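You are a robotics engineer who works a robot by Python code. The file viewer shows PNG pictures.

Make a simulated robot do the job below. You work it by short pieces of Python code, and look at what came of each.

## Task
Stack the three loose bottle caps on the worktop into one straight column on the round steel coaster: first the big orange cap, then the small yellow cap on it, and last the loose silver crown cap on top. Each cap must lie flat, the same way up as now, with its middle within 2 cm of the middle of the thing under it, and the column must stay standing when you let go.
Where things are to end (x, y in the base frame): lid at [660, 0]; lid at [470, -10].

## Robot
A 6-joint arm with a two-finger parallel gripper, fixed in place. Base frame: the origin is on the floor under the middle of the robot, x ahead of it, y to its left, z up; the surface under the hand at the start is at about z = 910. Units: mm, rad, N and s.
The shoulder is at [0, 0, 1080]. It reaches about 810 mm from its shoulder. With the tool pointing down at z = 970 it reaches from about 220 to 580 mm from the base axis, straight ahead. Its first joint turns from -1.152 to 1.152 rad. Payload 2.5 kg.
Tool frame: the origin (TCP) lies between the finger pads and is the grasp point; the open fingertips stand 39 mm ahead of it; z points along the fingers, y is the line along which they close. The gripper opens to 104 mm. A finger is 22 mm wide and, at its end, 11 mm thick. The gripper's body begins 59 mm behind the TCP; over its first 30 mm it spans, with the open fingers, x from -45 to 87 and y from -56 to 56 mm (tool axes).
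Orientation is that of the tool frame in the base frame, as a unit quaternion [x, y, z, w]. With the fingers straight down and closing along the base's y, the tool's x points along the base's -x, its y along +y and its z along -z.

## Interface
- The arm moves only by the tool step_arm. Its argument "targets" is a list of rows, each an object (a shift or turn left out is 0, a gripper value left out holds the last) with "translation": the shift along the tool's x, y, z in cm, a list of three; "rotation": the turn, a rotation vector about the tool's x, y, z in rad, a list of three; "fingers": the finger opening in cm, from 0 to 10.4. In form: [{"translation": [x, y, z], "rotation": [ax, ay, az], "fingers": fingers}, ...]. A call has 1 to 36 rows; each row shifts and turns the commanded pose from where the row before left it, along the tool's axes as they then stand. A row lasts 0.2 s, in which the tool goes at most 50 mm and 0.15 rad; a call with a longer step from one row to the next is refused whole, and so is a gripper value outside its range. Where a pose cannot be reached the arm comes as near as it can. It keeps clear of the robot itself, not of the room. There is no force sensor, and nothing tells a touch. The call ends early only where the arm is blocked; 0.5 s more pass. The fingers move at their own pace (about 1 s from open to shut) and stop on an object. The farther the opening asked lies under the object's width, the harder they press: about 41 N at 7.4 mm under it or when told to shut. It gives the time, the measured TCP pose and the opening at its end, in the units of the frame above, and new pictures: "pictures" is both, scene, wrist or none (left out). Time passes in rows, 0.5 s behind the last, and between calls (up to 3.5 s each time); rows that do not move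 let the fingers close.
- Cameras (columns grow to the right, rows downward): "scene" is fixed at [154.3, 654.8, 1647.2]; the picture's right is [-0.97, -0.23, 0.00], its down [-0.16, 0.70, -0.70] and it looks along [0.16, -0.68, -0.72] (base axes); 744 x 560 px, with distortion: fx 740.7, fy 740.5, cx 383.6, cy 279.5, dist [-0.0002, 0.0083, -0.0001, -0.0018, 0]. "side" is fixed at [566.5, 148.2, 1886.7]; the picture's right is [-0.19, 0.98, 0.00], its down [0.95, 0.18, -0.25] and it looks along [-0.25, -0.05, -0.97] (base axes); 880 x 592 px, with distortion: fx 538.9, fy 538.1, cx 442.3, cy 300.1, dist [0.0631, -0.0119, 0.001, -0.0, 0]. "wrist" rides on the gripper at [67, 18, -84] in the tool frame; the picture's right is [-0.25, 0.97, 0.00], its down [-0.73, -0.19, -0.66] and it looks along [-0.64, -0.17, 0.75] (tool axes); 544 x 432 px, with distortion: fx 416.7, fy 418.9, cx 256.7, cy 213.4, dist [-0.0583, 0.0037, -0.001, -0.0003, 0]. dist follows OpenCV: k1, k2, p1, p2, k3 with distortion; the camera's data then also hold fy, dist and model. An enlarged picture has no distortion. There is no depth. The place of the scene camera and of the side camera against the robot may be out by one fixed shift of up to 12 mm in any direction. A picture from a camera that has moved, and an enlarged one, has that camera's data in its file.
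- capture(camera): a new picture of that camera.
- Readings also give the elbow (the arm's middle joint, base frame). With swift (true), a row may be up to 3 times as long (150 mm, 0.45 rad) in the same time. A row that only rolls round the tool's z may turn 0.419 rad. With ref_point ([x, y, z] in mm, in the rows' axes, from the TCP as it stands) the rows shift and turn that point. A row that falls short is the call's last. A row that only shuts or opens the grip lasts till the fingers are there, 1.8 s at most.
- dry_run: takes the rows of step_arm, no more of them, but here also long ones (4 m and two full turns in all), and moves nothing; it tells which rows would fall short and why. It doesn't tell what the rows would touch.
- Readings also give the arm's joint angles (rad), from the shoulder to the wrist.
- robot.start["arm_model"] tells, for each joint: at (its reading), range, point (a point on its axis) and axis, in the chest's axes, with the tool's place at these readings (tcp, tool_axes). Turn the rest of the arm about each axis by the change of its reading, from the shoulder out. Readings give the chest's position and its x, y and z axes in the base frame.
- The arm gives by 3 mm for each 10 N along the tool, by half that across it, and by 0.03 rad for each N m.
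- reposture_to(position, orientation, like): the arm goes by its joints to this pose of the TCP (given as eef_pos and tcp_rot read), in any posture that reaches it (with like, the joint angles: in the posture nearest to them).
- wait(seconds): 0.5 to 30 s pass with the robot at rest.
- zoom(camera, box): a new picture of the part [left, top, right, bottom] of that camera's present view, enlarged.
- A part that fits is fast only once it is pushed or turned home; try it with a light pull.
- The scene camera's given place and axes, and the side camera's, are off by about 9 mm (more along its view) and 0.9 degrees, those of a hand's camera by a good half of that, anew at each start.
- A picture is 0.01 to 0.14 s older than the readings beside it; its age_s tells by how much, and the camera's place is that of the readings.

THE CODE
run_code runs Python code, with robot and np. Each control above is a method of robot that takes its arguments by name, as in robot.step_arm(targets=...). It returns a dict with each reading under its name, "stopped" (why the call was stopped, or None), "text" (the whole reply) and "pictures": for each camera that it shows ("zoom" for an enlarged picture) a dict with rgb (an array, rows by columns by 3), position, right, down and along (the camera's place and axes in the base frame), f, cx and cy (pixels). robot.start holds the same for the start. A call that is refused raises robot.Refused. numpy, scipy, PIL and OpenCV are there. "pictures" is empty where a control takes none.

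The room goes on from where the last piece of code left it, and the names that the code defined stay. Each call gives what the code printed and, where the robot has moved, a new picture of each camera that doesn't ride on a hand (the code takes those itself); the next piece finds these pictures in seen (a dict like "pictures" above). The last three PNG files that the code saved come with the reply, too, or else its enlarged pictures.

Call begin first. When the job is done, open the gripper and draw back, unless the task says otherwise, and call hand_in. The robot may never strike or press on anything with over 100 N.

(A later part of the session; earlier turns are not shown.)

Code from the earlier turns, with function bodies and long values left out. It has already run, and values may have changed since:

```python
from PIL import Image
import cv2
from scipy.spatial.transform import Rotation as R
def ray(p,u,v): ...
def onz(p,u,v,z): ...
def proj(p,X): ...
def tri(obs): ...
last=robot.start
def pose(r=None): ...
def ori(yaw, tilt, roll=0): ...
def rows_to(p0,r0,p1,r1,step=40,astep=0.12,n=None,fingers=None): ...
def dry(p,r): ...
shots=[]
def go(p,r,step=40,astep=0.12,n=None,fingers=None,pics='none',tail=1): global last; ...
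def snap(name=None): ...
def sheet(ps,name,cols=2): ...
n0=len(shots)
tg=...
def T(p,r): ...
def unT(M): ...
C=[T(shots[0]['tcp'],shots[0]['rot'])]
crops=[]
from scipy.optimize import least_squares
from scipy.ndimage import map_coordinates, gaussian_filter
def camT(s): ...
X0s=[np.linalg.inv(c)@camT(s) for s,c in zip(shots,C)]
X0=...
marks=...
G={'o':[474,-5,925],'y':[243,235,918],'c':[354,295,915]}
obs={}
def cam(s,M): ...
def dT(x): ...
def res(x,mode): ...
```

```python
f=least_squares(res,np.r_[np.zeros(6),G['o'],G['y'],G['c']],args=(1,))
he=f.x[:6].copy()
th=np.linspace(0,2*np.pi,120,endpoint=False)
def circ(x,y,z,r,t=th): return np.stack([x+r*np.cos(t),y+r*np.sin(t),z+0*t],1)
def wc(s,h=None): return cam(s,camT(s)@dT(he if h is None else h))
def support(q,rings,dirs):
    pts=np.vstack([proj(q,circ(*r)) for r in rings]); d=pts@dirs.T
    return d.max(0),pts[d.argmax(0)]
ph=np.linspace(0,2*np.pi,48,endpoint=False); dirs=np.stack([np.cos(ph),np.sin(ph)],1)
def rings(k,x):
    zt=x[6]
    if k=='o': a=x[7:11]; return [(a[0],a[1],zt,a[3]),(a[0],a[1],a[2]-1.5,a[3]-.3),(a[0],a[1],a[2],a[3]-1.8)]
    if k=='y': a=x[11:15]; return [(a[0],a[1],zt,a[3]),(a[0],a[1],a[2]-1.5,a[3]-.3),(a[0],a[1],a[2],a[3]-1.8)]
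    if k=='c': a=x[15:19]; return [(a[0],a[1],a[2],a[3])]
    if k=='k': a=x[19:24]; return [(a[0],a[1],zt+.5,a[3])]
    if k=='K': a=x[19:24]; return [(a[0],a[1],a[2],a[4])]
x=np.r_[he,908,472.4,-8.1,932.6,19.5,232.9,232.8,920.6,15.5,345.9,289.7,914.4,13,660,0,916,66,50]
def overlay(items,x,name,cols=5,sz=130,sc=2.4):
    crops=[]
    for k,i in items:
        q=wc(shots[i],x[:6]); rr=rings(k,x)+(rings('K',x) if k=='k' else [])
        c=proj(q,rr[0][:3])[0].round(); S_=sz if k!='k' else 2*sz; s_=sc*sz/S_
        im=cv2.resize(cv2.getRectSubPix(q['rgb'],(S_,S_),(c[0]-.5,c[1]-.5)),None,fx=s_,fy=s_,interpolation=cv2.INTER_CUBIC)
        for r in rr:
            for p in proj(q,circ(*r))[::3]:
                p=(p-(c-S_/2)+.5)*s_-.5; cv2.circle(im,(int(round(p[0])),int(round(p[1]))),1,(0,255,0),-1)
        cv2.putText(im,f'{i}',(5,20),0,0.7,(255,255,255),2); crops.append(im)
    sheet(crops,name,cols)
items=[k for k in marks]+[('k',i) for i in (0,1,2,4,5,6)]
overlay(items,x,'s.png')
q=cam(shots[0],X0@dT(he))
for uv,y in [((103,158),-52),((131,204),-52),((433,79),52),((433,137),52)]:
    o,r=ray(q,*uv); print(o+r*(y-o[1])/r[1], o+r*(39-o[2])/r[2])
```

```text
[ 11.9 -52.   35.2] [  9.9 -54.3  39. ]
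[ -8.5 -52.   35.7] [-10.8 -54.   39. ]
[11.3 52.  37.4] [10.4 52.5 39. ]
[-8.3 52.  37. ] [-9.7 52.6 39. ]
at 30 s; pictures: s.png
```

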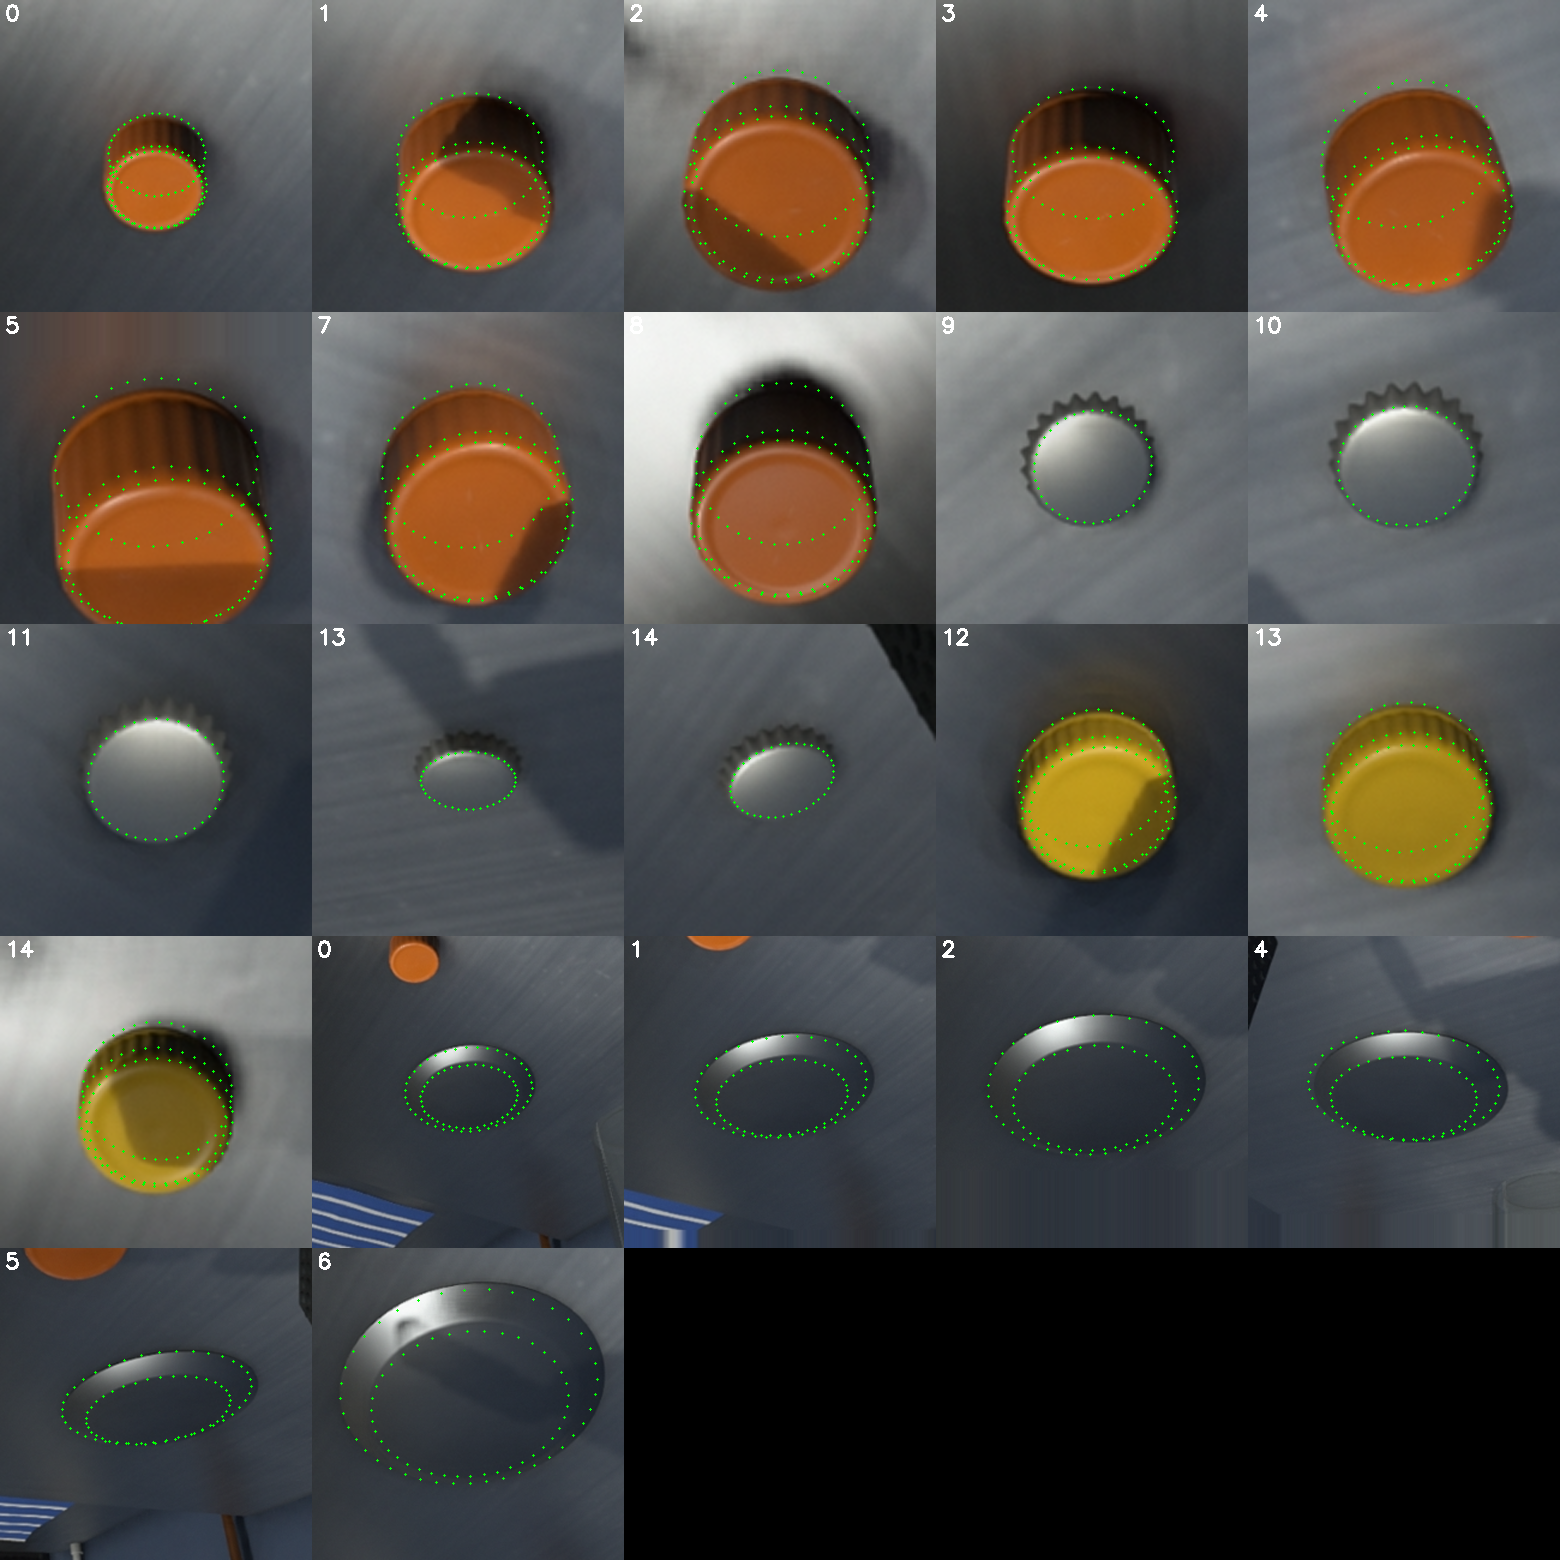

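```python
def edges(q,rr,rng=5,mode='any'):
    img=gaussian_filter(q['rgb'].astype(float),(0.7,0.7,0))
    if mode=='chroma': img=np.stack([img[...,0]-img[...,2]]*1,2)
    h,pts=support(q,rr,dirs); out=[]
    ts=np.arange(-rng,rng+.01,.25)
    for j,(p,d) in enumerate(zip(pts,dirs)):
        t=np.array([-d[1],d[0]]); prof=0
        if not(6<p[0]<q['rgb'].shape[1]-6 and 6<p[1]<q['rgb'].shape[0]-6): continue
        for o in (-1,0,1):
            P_=p+o*t+ts[:,None]*d
            prof=prof+np.stack([map_coordinates(img[...,c],[P_[:,1],P_[:,0]],order=1,mode='nearest') for c in range(img.shape[2])],1)/3
        g=np.linalg.norm(prof[4:]-prof[:-4],axis=1); m=g.argmax()
        if 0<m<len(g)-1 and g[m]>3: out.append((j,h[j]+ts[m+2],g[m]))
    return np.array(out)
items2=items+[('K',i) for i in (0,1,2,4,5,6)]
x[9]=933.5
for it in range(4):
    E={(k,i):edges(wc(shots[i],x[:6]),rings(k,x),5 if it<2 else 3,'chroma' if k in'oy' else 'any') for k,i in items2}
    def res2(x):
        r=[]
        for (k,i),e in E.items():
            if len(e)==0: continue
            j=e[:,0].astype(int); h,_=support(wc(shots[i],x[:6]),rings(k,x),dirs[j])
            r.append((h-e[:,1])*np.minimum(1,e[:,2]/15))
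        return np.r_[np.concatenate(r),x[:3]/4,x[3:6]/0.007]
    f=least_squares(res2,x,loss='soft_l1',f_scale=0.5,x_scale=np.r_[1,1,1,.003,.003,.003,np.ones(18)],diff_step=None,max_nfev=12); x=f.x
    print(x[:3],np.degrees(x[3:6]).round(2).tolist(),'table',round(x[6],1),'o',x[7:11],'y',x[11:15],'c',x[15:19],'k',x[19:],np.median(abs(f.fun)))
overlay(items,x,'s.png')
he=x[:6].copy()
q=cam(shots[0],X0@dT(he))
for uv,y in [((103,158),-52),((131,204),-52),((433,79),52),((433,137),52)]:
    o,r=ray(q,*uv); print(o+r*(y-o[1])/r[1], o+r*(39-o[2])/r[2])
```

```text
[-2.9 -7.1  2.7] [-0.32, -0.1, 0.03] table 909.8 o [472.4  -8.4 934.4  19.2] y [232.8 232.5 921.2  15.7] c [346.1 289.5 914.4  13.2] k [657.7   2.9 918.   66.7  53.2] 0.39173167732646164
[-2.8 -6.8  2.5] [-0.24, -0.15, 0.11] table 910.2 o [472.3  -8.4 934.3  19.3] y [232.7 232.4 921.5  15.7] c [346.1 289.5 914.5  13.2] k [656.8   3.  918.6  66.7  53.5] 0.44554162203729675
[-2.8 -6.9  2.6] [-0.25, -0.15, 0.16] table 910.2 o [472.3  -8.4 934.1  19.3] y [232.8 232.5 921.   15.8] c [346.1 289.4 914.5  13.1] k [656.8   3.  918.4  66.7  53.3] 0.4105992326070555
[-2.9 -6.9  2.6] [-0.25, -0.13, 0.19] table 910.2 o [472.4  -8.4 934.1  19.3] y [232.8 232.5 921.   15.8] c [346.1 289.3 914.5  13.1] k [656.7   2.9 918.4  66.7  53.3] 0.4437000319923925
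[ 12.6 -52.   36.3] [ 11.2 -53.6  39. ]
[ -7.7 -52.   36.6] [ -9.4 -53.4  39. ]
[11.4 52.  38.6] [11.2 52.1 39. ]
[-8.3 52.  38.3] [-8.8 52.2 39. ]
at 30 s; pictures: s.png
```

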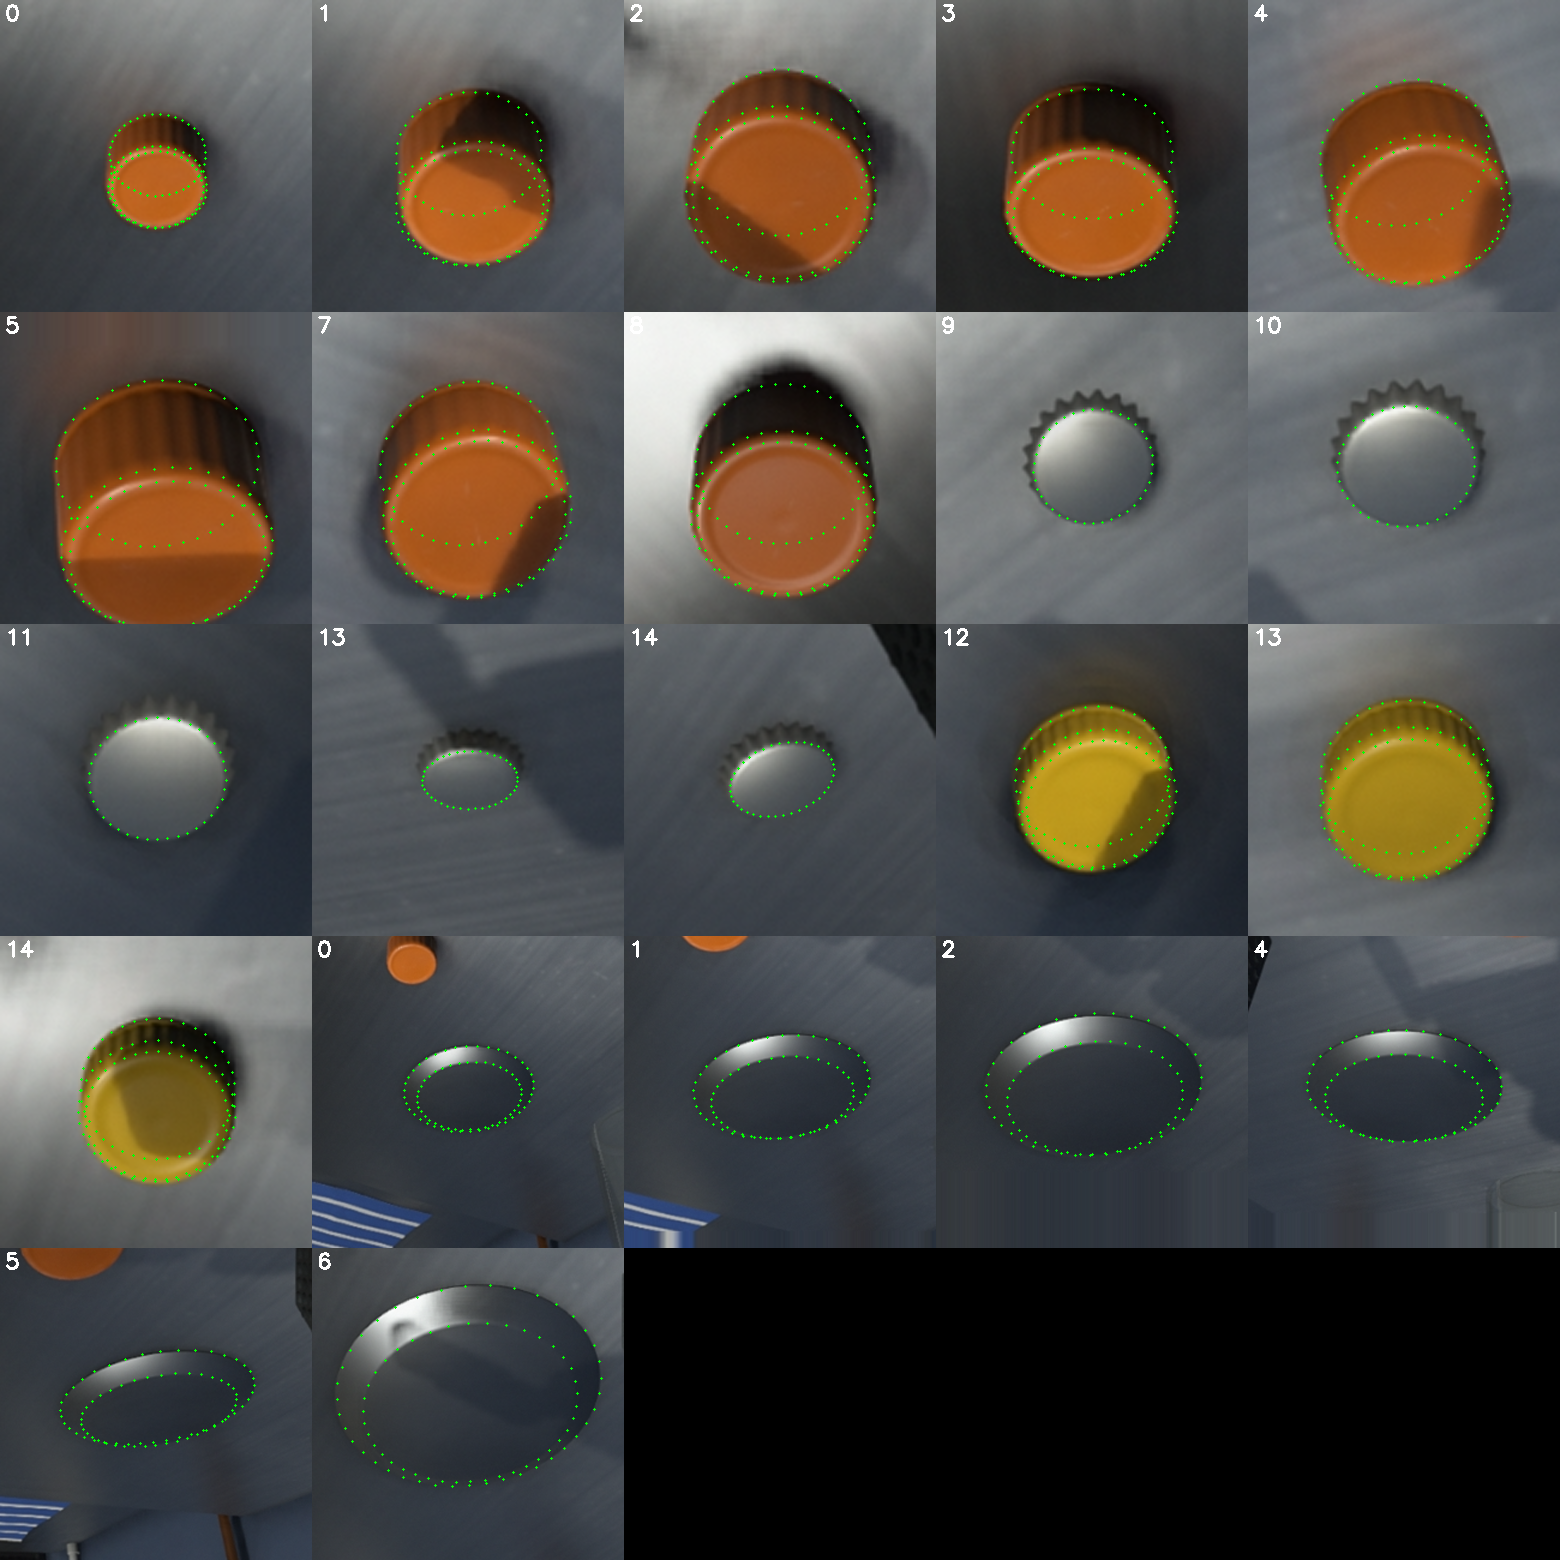

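```python
Cmd=C[-1].copy()
fit=x.copy()
def mv(p,r,step=40,astep=0.12,n=None,fingers=None,tail=1,quiet=False):
    global last,Cmd
    p0,r0=unT(Cmd); p=np.array(p,float)
    rows=rows_to(p0,r0,p,r,step,astep,n,fingers)+[{}]*tail
    assert len(rows)<=36
    last=robot.step_arm(targets=rows)
    Cmd=T(p,r); p1,r1=pose()
    if not quiet or last['stopped']: print('cmd',p,'err',p1-p,'ang',np.round(np.degrees((r1*r.inv()).as_rotvec()),2).tolist(),'gap',last['finger_gap'],'stopped',last['stopped'])
    if last['stopped']: print(last['text']); raise RuntimeError('stopped')
def grip(cm,tail=2):
    global last
    last=robot.step_arm(targets=[{'fingers':cm}]+[{}]*tail); print('gap',last['finger_gap'],'pos',last['eef_pos'],last['stopped'])
def look(name=None):
    s=snap(name); s['cmd']=Cmd.copy()
    p,r=unT(camT(s)@np.linalg.inv(X0)); s['tp']=p; s['tr']=r
    print('cam-tcp',p,'minus cmd',p-Cmd[:3,3],np.degrees((r*unT(Cmd)[1].inv()).as_rotvec()).round(2).tolist())
    return s
def zoomat(camn,X,half,name,off=(0,0)):
    p=robot.start['pictures'][camn]; u,v=proj(p,X)[0]+np.array(off)
    H,W_=p['rgb'].shape[:2]; a=W_/H
    box=[int(max(0,u-half*a)),int(max(0,v-half)),int(min(W_,u+half*a)),int(min(H,v+half))]
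    z=robot.zoom(camera=camn,box=box)['pictures']['zoom']
    if name: Image.fromarray(z['rgb']).save(name)
    return z
def tcp_for(xy,z,yaw,h):
    return np.array([xy[0]-h*np.cos(np.radians(yaw)),xy[1]-h*np.sin(np.radians(yaw)),z])
TILT=20
mv([330,150,1060],ori(10,10),fingers=6.4)
pO=tcp_for([472.4,-8.4],954.5,0,9)
mv(pO+[0,0,45],ori(0,TILT))
s=look()
def draw(s,rr,name=None,sc=2):
    q=wc(s); im=cv2.resize(q['rgb'],None,fx=sc,fy=sc,interpolation=cv2.INTER_CUBIC)
    for r in rr:
        for p in proj(q,circ(*r))[::3]:
            p=(p+.5)*sc-.5; cv2.circle(im,(int(round(p[0])),int(round(p[1]))),1,(0,255,0),-1)
    if name: Image.fromarray(im).save(name)
    return im
draw(s,rings('o',fit)+rings('K',fit),'w.png');
```

```text
cmd [ 330.  150. 1060.] err [ 1.5 -2.1  1.1] ang [0.04, 0.09, 0.03] gap 63.9 stopped None
cmd [463.4  -8.4 999.5] err [ 0.9 -2.1  1.1] ang [0.02, 0.19, -0.11] gap 63.9 stopped None
cam-tcp [ 462.7  -10.  1000.1] minus cmd [-0.7 -1.6  0.6] [0.03, 0.32, -0.1]
at 33 s; pictures: scene, side, w.png
```

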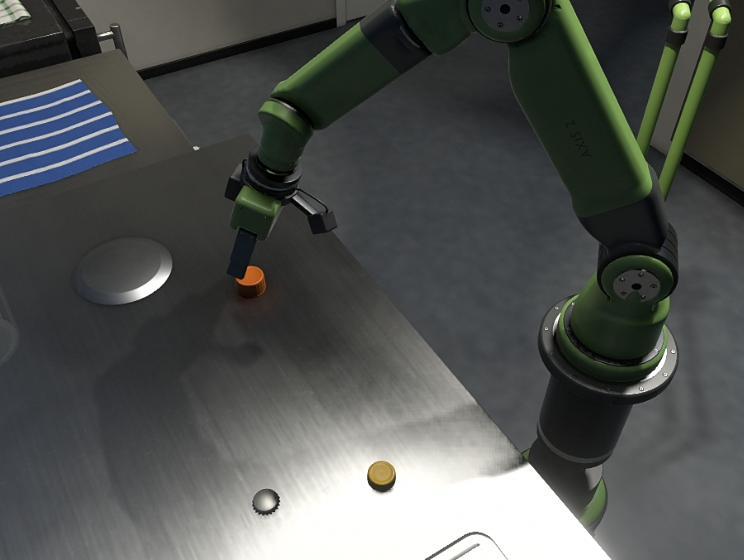

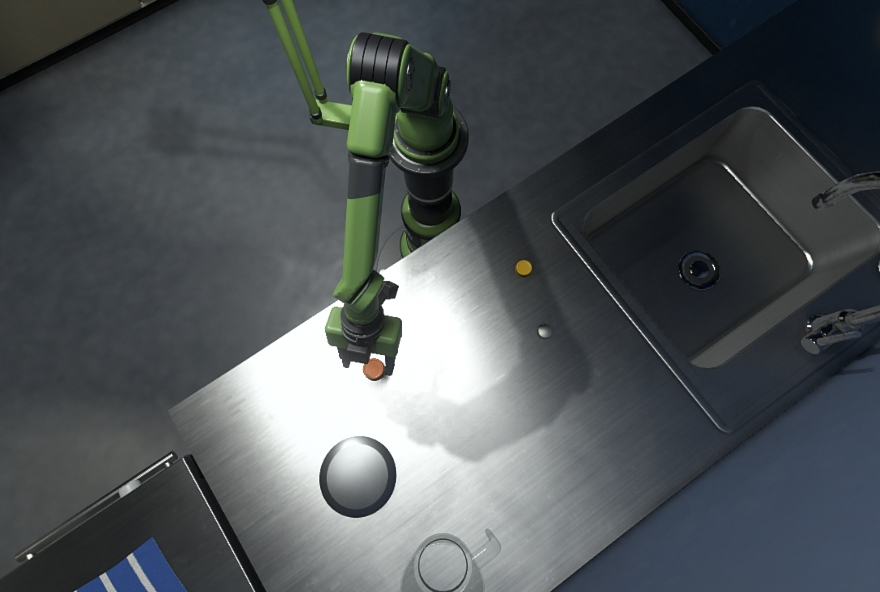

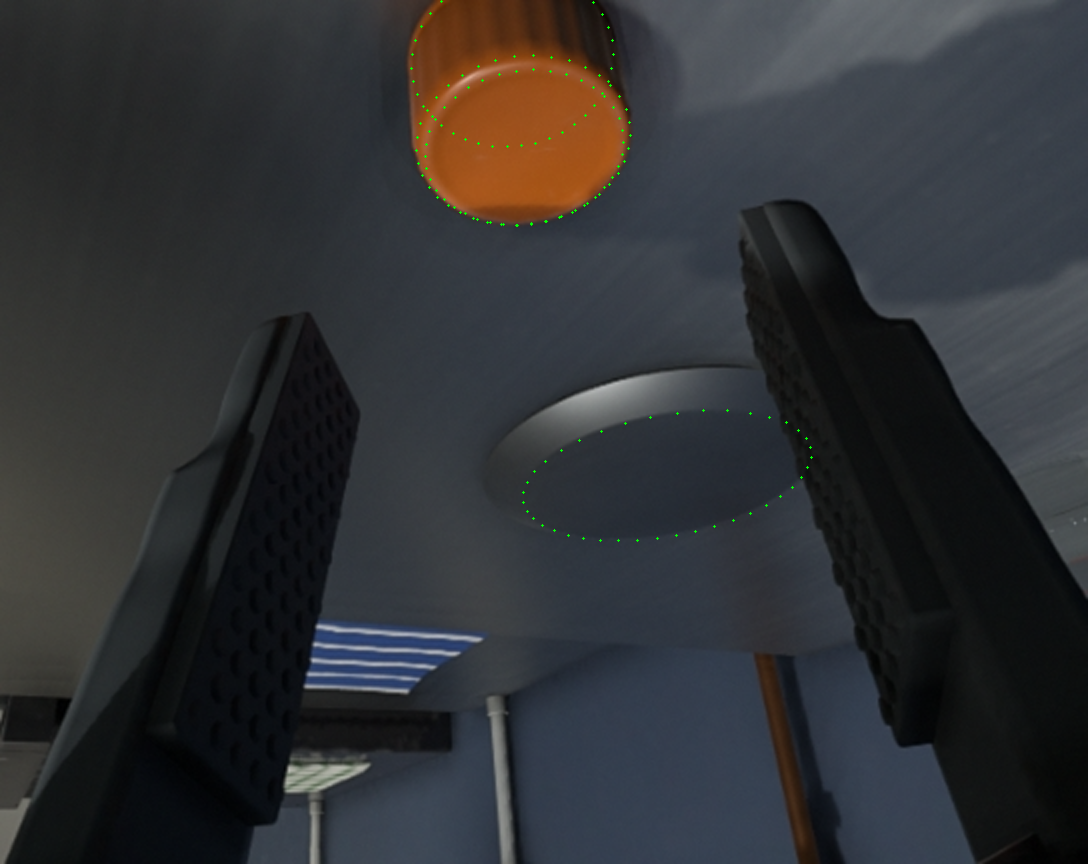

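```python
pO=pO+[0,1,0]
mv(pO+[0,0,12],ori(0,TILT),step=15)
mv(pO,ori(0,TILT),step=6)
s=look(); draw(s,rings('o',fit),'w.png')
zoomat('scene',[472,-8,935],45,'z1.png',off=(0,-10));
```

```text
cmd [463.4  -7.4 966.5] err [-0.6 -1.6  1.2] ang [0.02, 0.19, -0.11] gap 63.9 stopped None
cmd [463.4  -7.4 954.5] err [ 1.1 -1.3 -0.6] ang [0.02, 0.19, -0.11] gap 63.9 stopped None
cam-tcp [462.8  -9.5 954. ] minus cmd [-0.6 -2.1 -0.5] [0.03, 0.29, 0.1]
at 35 s; pictures: scene, side, w.png, z1.png
```

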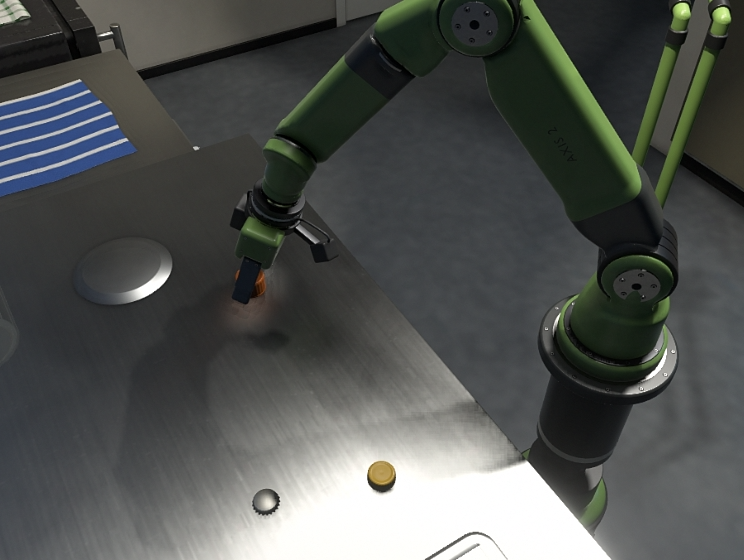

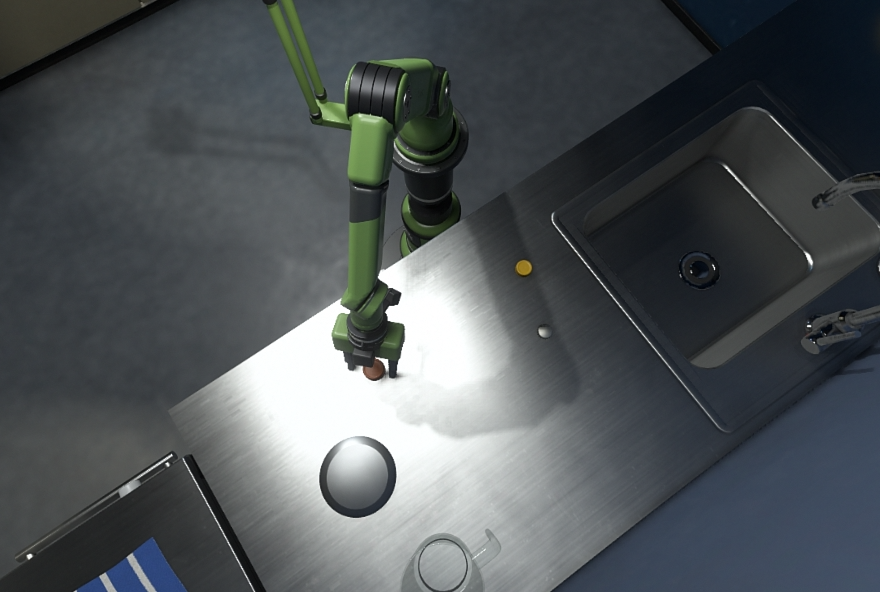

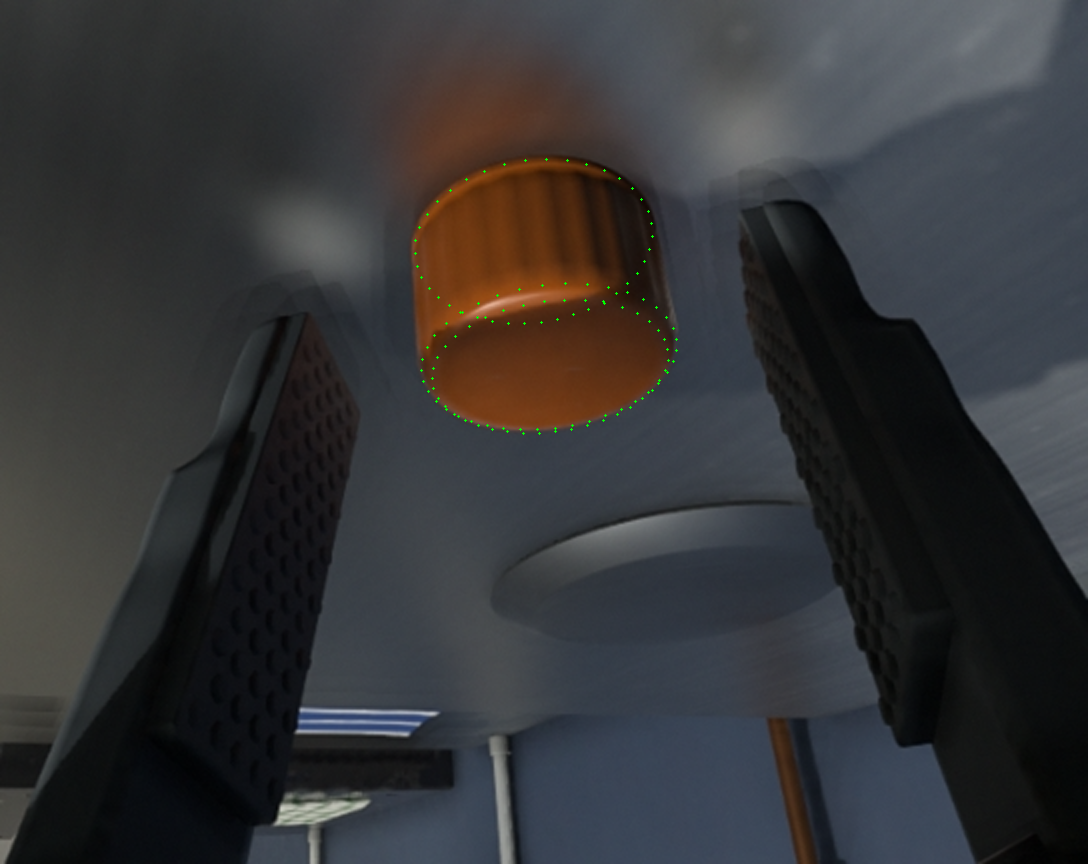

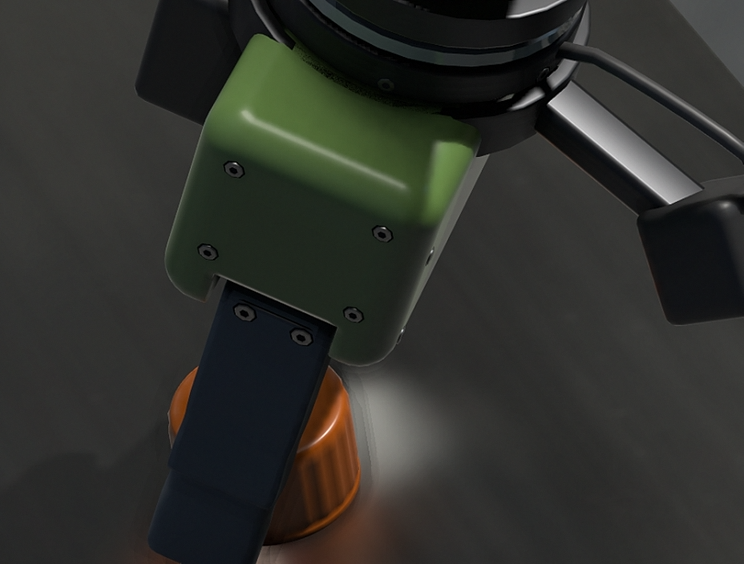

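```python
pO=pO+[0,0.8,0]
mv(pO,ori(0,TILT))
grip(4.4); grip(3.3,3)
sA=look()
mv(pO+[0,0,10],ori(0,TILT),step=5)
mv(pO+[0,0,45],ori(0,TILT),step=18)
sB=look()
sheet([draw(sA,rings('o',fit),sc=1.5),draw(sB,[],sc=1.5)],'w.png')
```

```text
cmd [463.4  -6.6 954.5] err [ 1.1 -0.9  0.7] ang [0.02, 0.19, -0.11] gap 63.9 stopped None
gap 44.2 pos [464.4, -7.5, 955.2] None
gap 39.3 pos [464.4, -7.5, 955.2] None
cam-tcp [463.   -9.  956.3] minus cmd [-0.4 -2.4  1.8] [0.06, 0.27, -0.09]
cmd [463.4  -6.6 964.5] err [-0.7 -1.3 -0.3] ang [-0.09, 0.19, -0.13] gap 39.3 stopped None
cmd [463.4  -6.6 999.5] err [ 0.  -0.7 -0.7] ang [0.0, 0.3, 0.0] gap 39.3 stopped None
cam-tcp [463.1  -8.4 999.4] minus cmd [-0.3 -1.8 -0.1] [0.04, 0.33, 0.0]
at 39 s; pictures: scene, side, w.png
```

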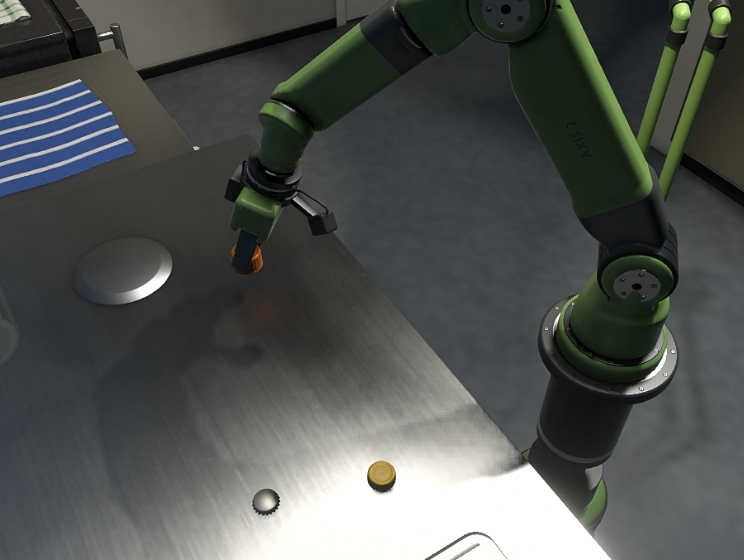

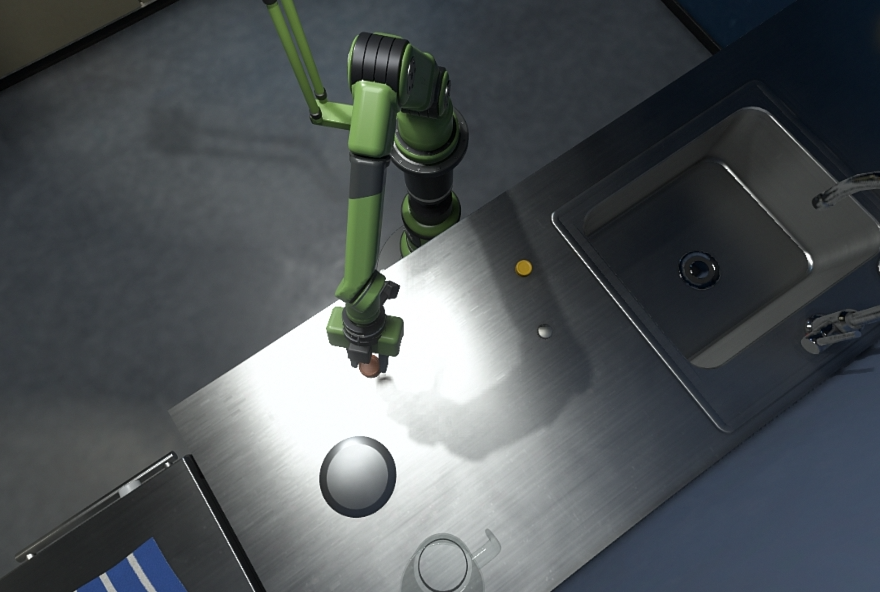

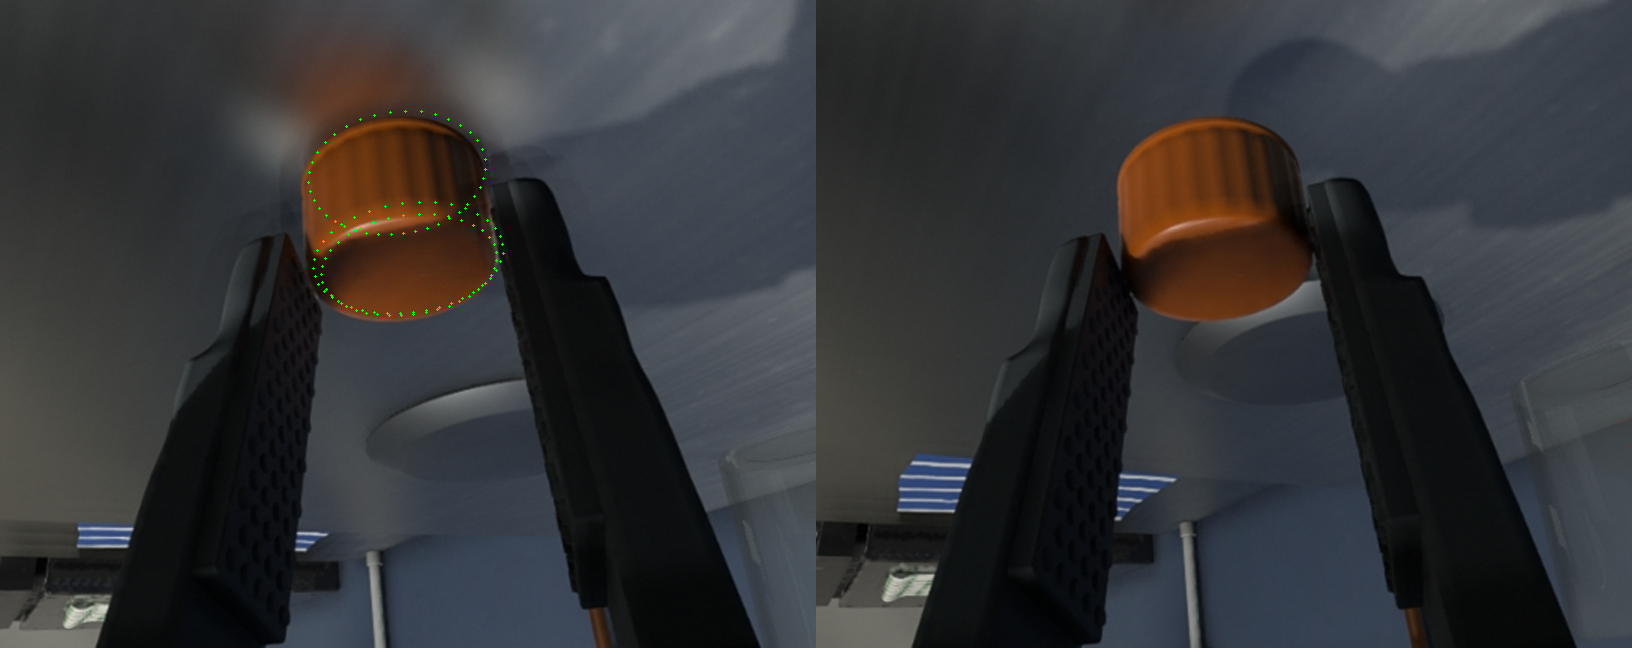

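```python
K=np.array([657.3,2.5])
pK=np.array([K[0]-9,K[1]+1.8,954.5+8.3])
mv(pK+[0,0,35],ori(0,TILT),step=25)
sA=look()
mv(pK+[0,0,8],ori(0,TILT),step=10)
sB=look()
sheet([draw(sA,rings('k',fit)+rings('K',fit),sc=1.5),draw(sB,rings('k',fit)+rings('K',fit),sc=1.5)],'w.png')
zoomat('scene',[657,3,925],50,'z1.png',off=(0,-10));
zoomat('side',[657,3,925],55,'z2.png',off=(0,0));
print(last['joint angles'])
```

```text
cmd [648.3   4.3 997.8] err [ 0.6  1.3 -1.4] ang [0.0, 0.3, 0.0] gap 39.3 stopped None
cam-tcp [649.    5.4 997.6] minus cmd [ 0.7  1.1 -0.2] [-0.06, 0.33, 0.01]
cmd [648.3   4.3 970.8] err [-0.9 -1.3 -1.1] ang [-0.09, 0.19, -0.13] gap 39.3 stopped None
cam-tcp [648.1   2.1 970.1] minus cmd [-0.2 -2.2 -0.7] [0.0, 0.26, 0.01]
[-0.005, 1.114, 0.0, 0.688, -0.321, 1.169, -0.312]
at 42 s; pictures: scene, side, w.png, z1.png, z2.png
```

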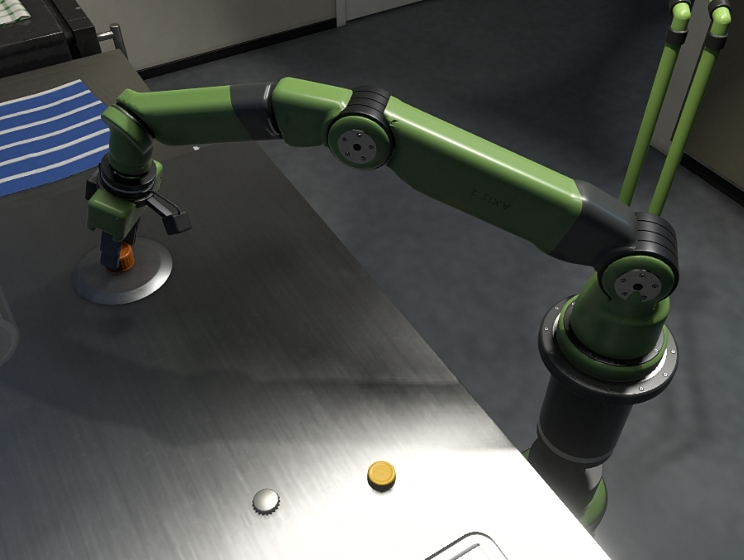

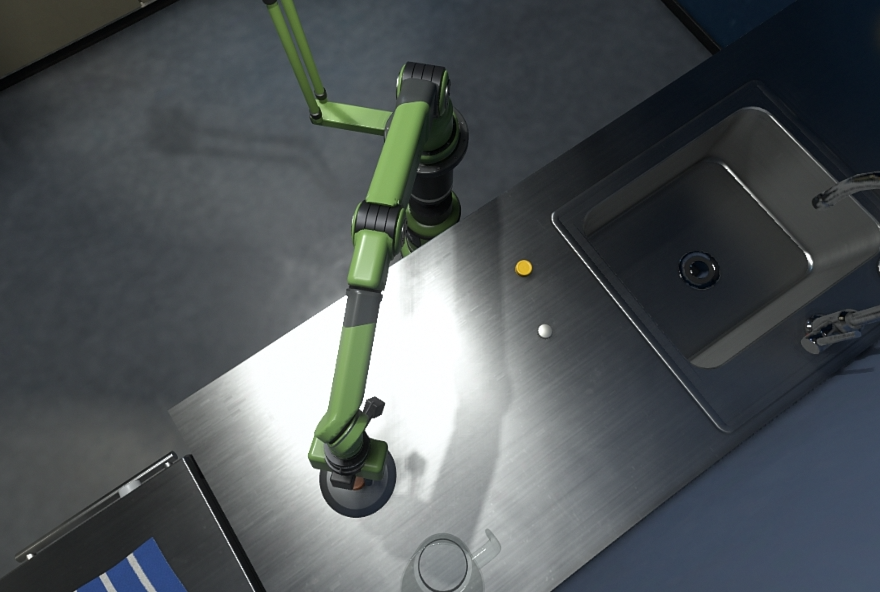

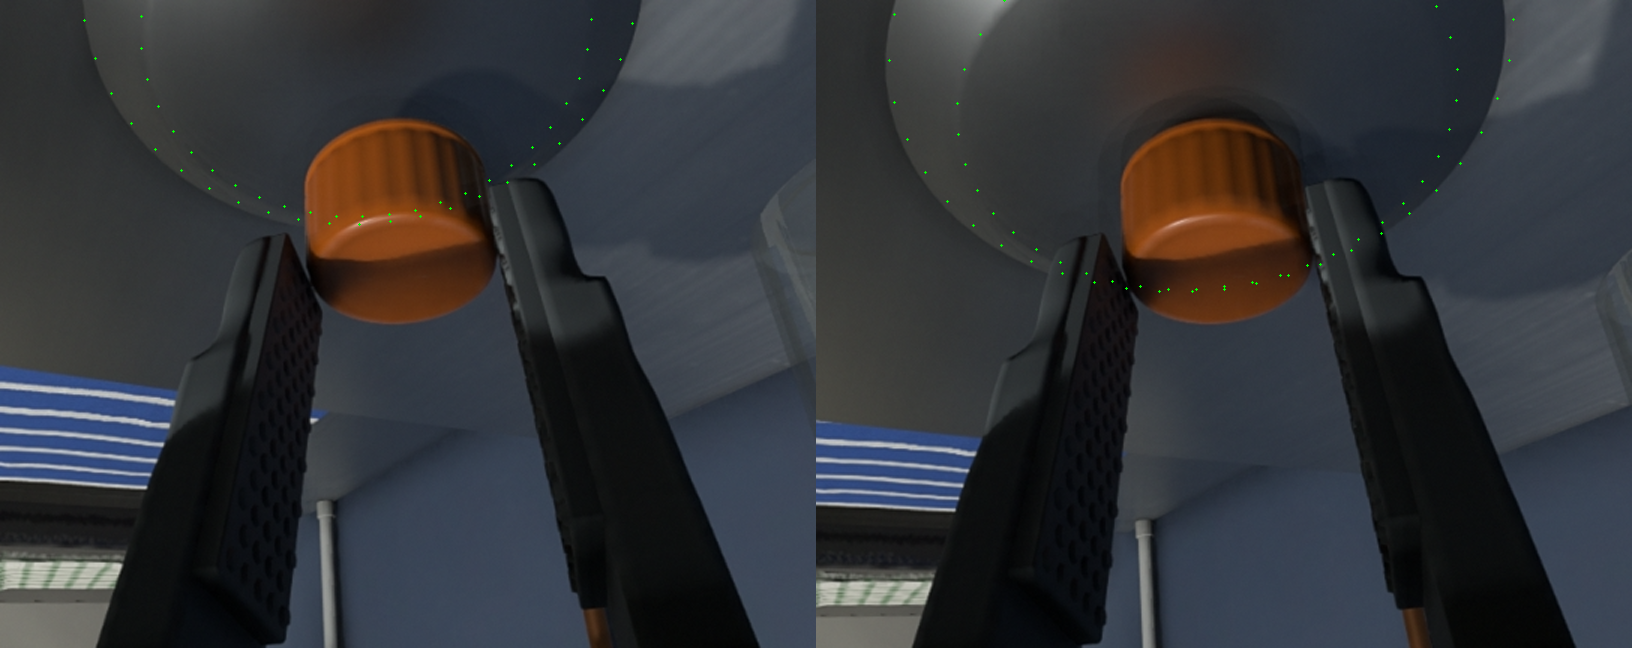

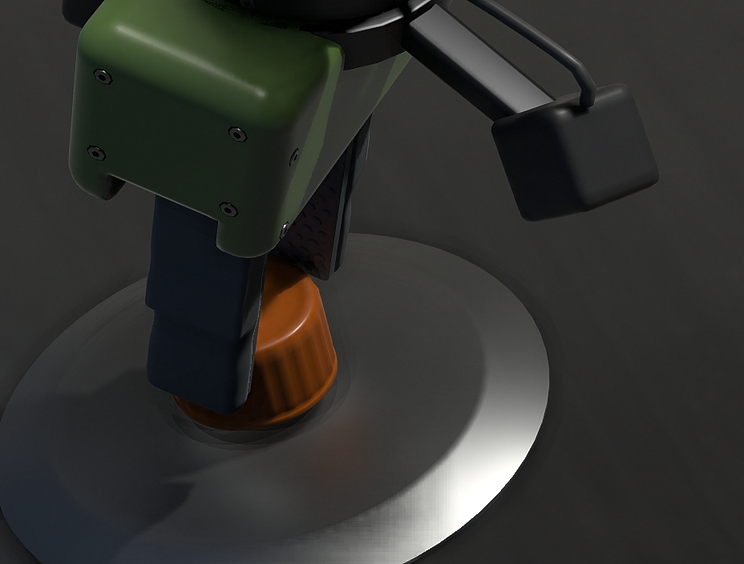

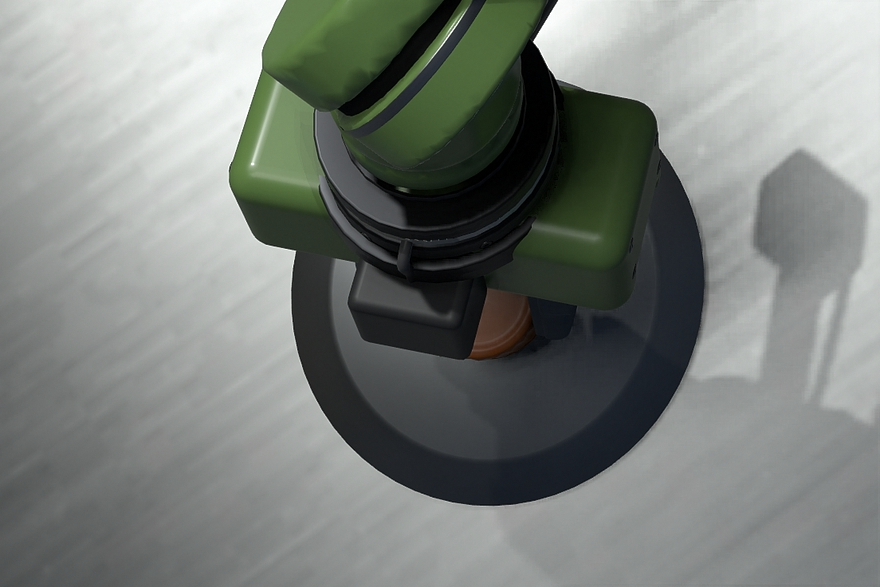

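```python
def gray(z): return cv2.cvtColor(z['rgb'],cv2.COLOR_RGB2GRAY).astype(np.float32)
def shift(a,b,box,m=14):
    l,t,r,bt=box; tpl=a[t:bt,l:r]; sr=b[t-m:bt+m,l-m:r+m]
    c=cv2.matchTemplate(sr,tpl,cv2.TM_CCOEFF_NORMED); j,i=np.unravel_index(c.argmax(),c.shape)
    def sub(v): return 0.5*(v[0]-v[2])/(v[0]-2*v[1]+v[2])
    dx=sub(c[j,i-1:i+2]) if 0<i<2*m else 0; dy=sub(c[j-1:j+2,i]) if 0<j<2*m else 0
    return np.round([i-m+dx,j-m+dy],2).tolist()
mv(pK+[0,0,4],ori(0,TILT),step=4,quiet=True)
prev=gray(zoomat('scene',[657,3,925],50,None,off=(0,-10)))
for dz in (3,2,1,0):
    mv(pK+[0,0,dz],ori(0,TILT),quiet=True,tail=2)
    z=zoomat('scene',[657,3,925],50,'z1.png',off=(0,-10)); g=gray(z)
    print(dz,'body',shift(prev,g,(70,60,320,250)),'cap',shift(prev,g,(265,300,335,400)),last['eef_pos']); prev=g
s=look('w.png')
```

```text
3 body [1.8, 3.97] cap [0.98, 3.74] [648.4, 3.4, 965.7]
2 body [0.1, 0.14] cap [0.35, 0.37] [648.3, 3.5, 965.6]
1 body [0.27, 1.45] cap [0.08, 1.08] [648.4, 3.4, 965.3]
0 body [3.76, 3.12] cap [3.82, 2.08] [648.2, 3.9, 965.3]
cam-tcp [646.8   4.4 964.4] minus cmd [-1.5  0.1  1.6] [-0.13, 0.23, -0.0]
at 46 s; pictures: scene, side, z1.png, w.png
```

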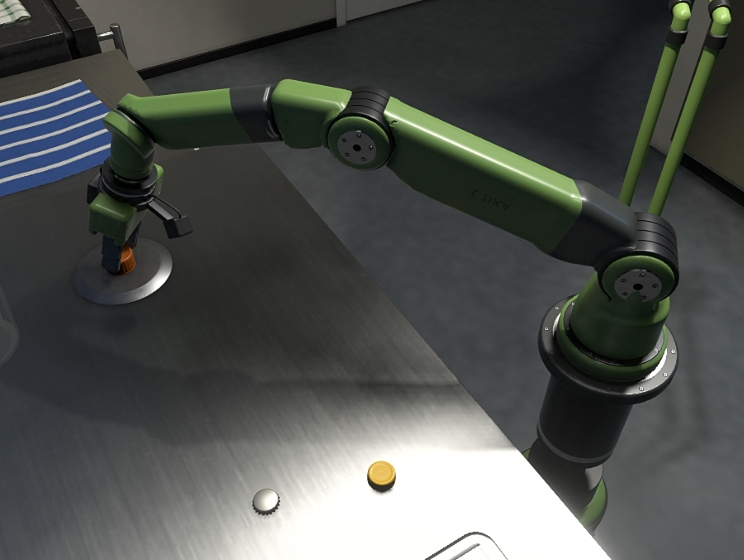

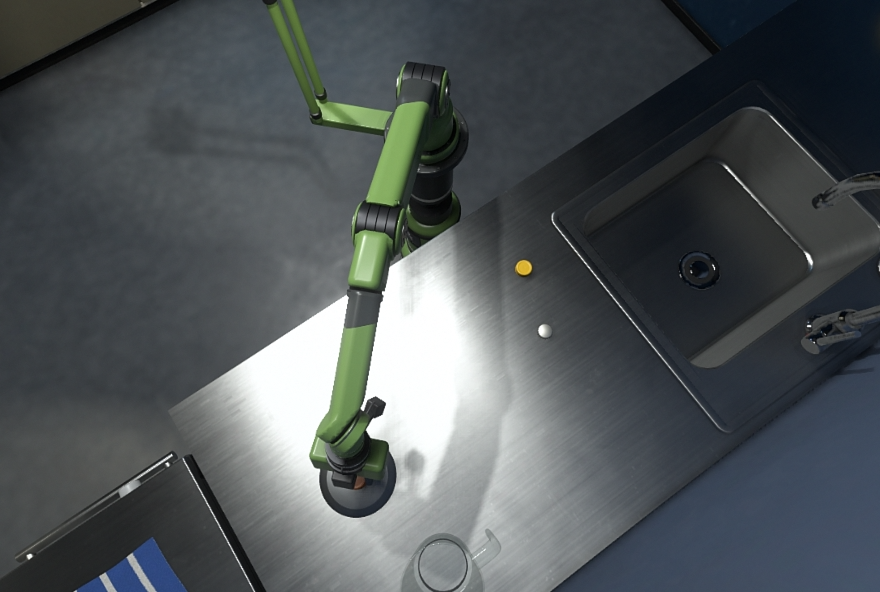

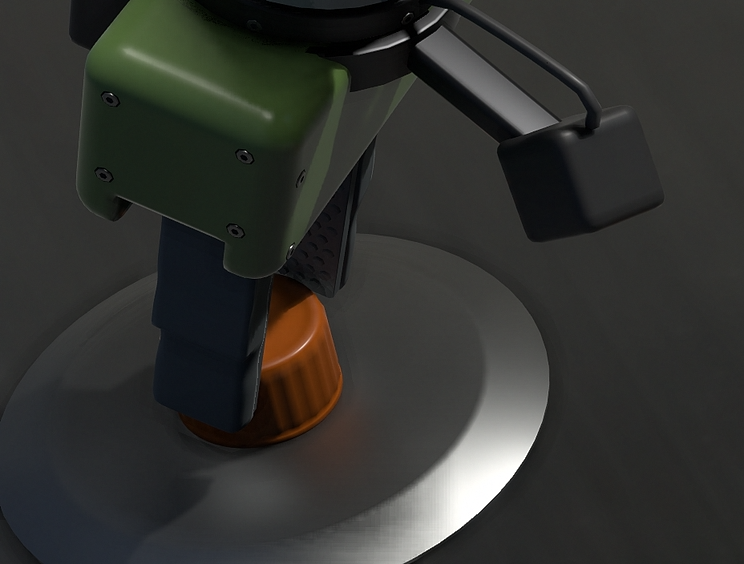

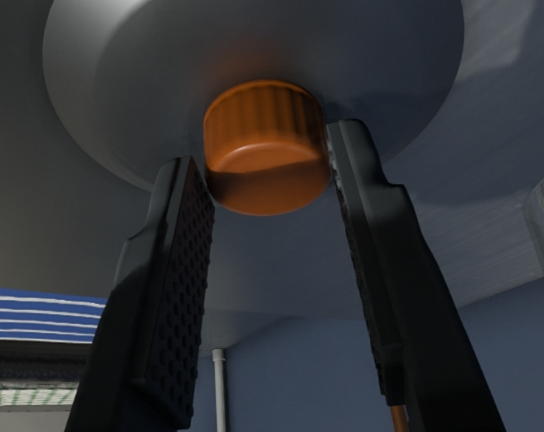

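```python
pw=gray(s)
for dz in (-1,-2):
    mv(pK+[0,0,dz],ori(0,TILT),quiet=True,tail=2)
    z=zoomat('scene',[657,3,925],50,'z1.png',off=(0,-10)); g=gray(z)
    s=look('w.png'); gw=gray(s)
    print(dz,'body',shift(prev,g,(70,60,320,250)),'cap',shift(prev,g,(270,310,345,430)),last['eef_pos'],'wrist cap',shift(pw,gw,(225,150,310,225),6),'coaster',shift(pw,gw,(30,20,150,180),8)); prev=g; pw=gw
```

```text
cam-tcp [646.8   4.4 964.3] minus cmd [-1.5  0.1  2.5] [-0.1, 0.22, -0.0]
-1 body [0.17, -0.06] cap [0.08, 0.12] [648.2, 3.9, 965.3] wrist cap [0.01, 0.03] coaster [-0.09, 0.1]
cam-tcp [646.9   4.3 964.3] minus cmd [-1.4 -0.   3.5] [0.05, 0.24, -0.02]
-2 body [0.18, -1.68] cap [-0.12, -0.23] [648.2, 3.7, 965.3] wrist cap [-0.03, 0.01] coaster [-0.08, 0.23]
at 47 s; pictures: scene, side, z1.png, w.png
```

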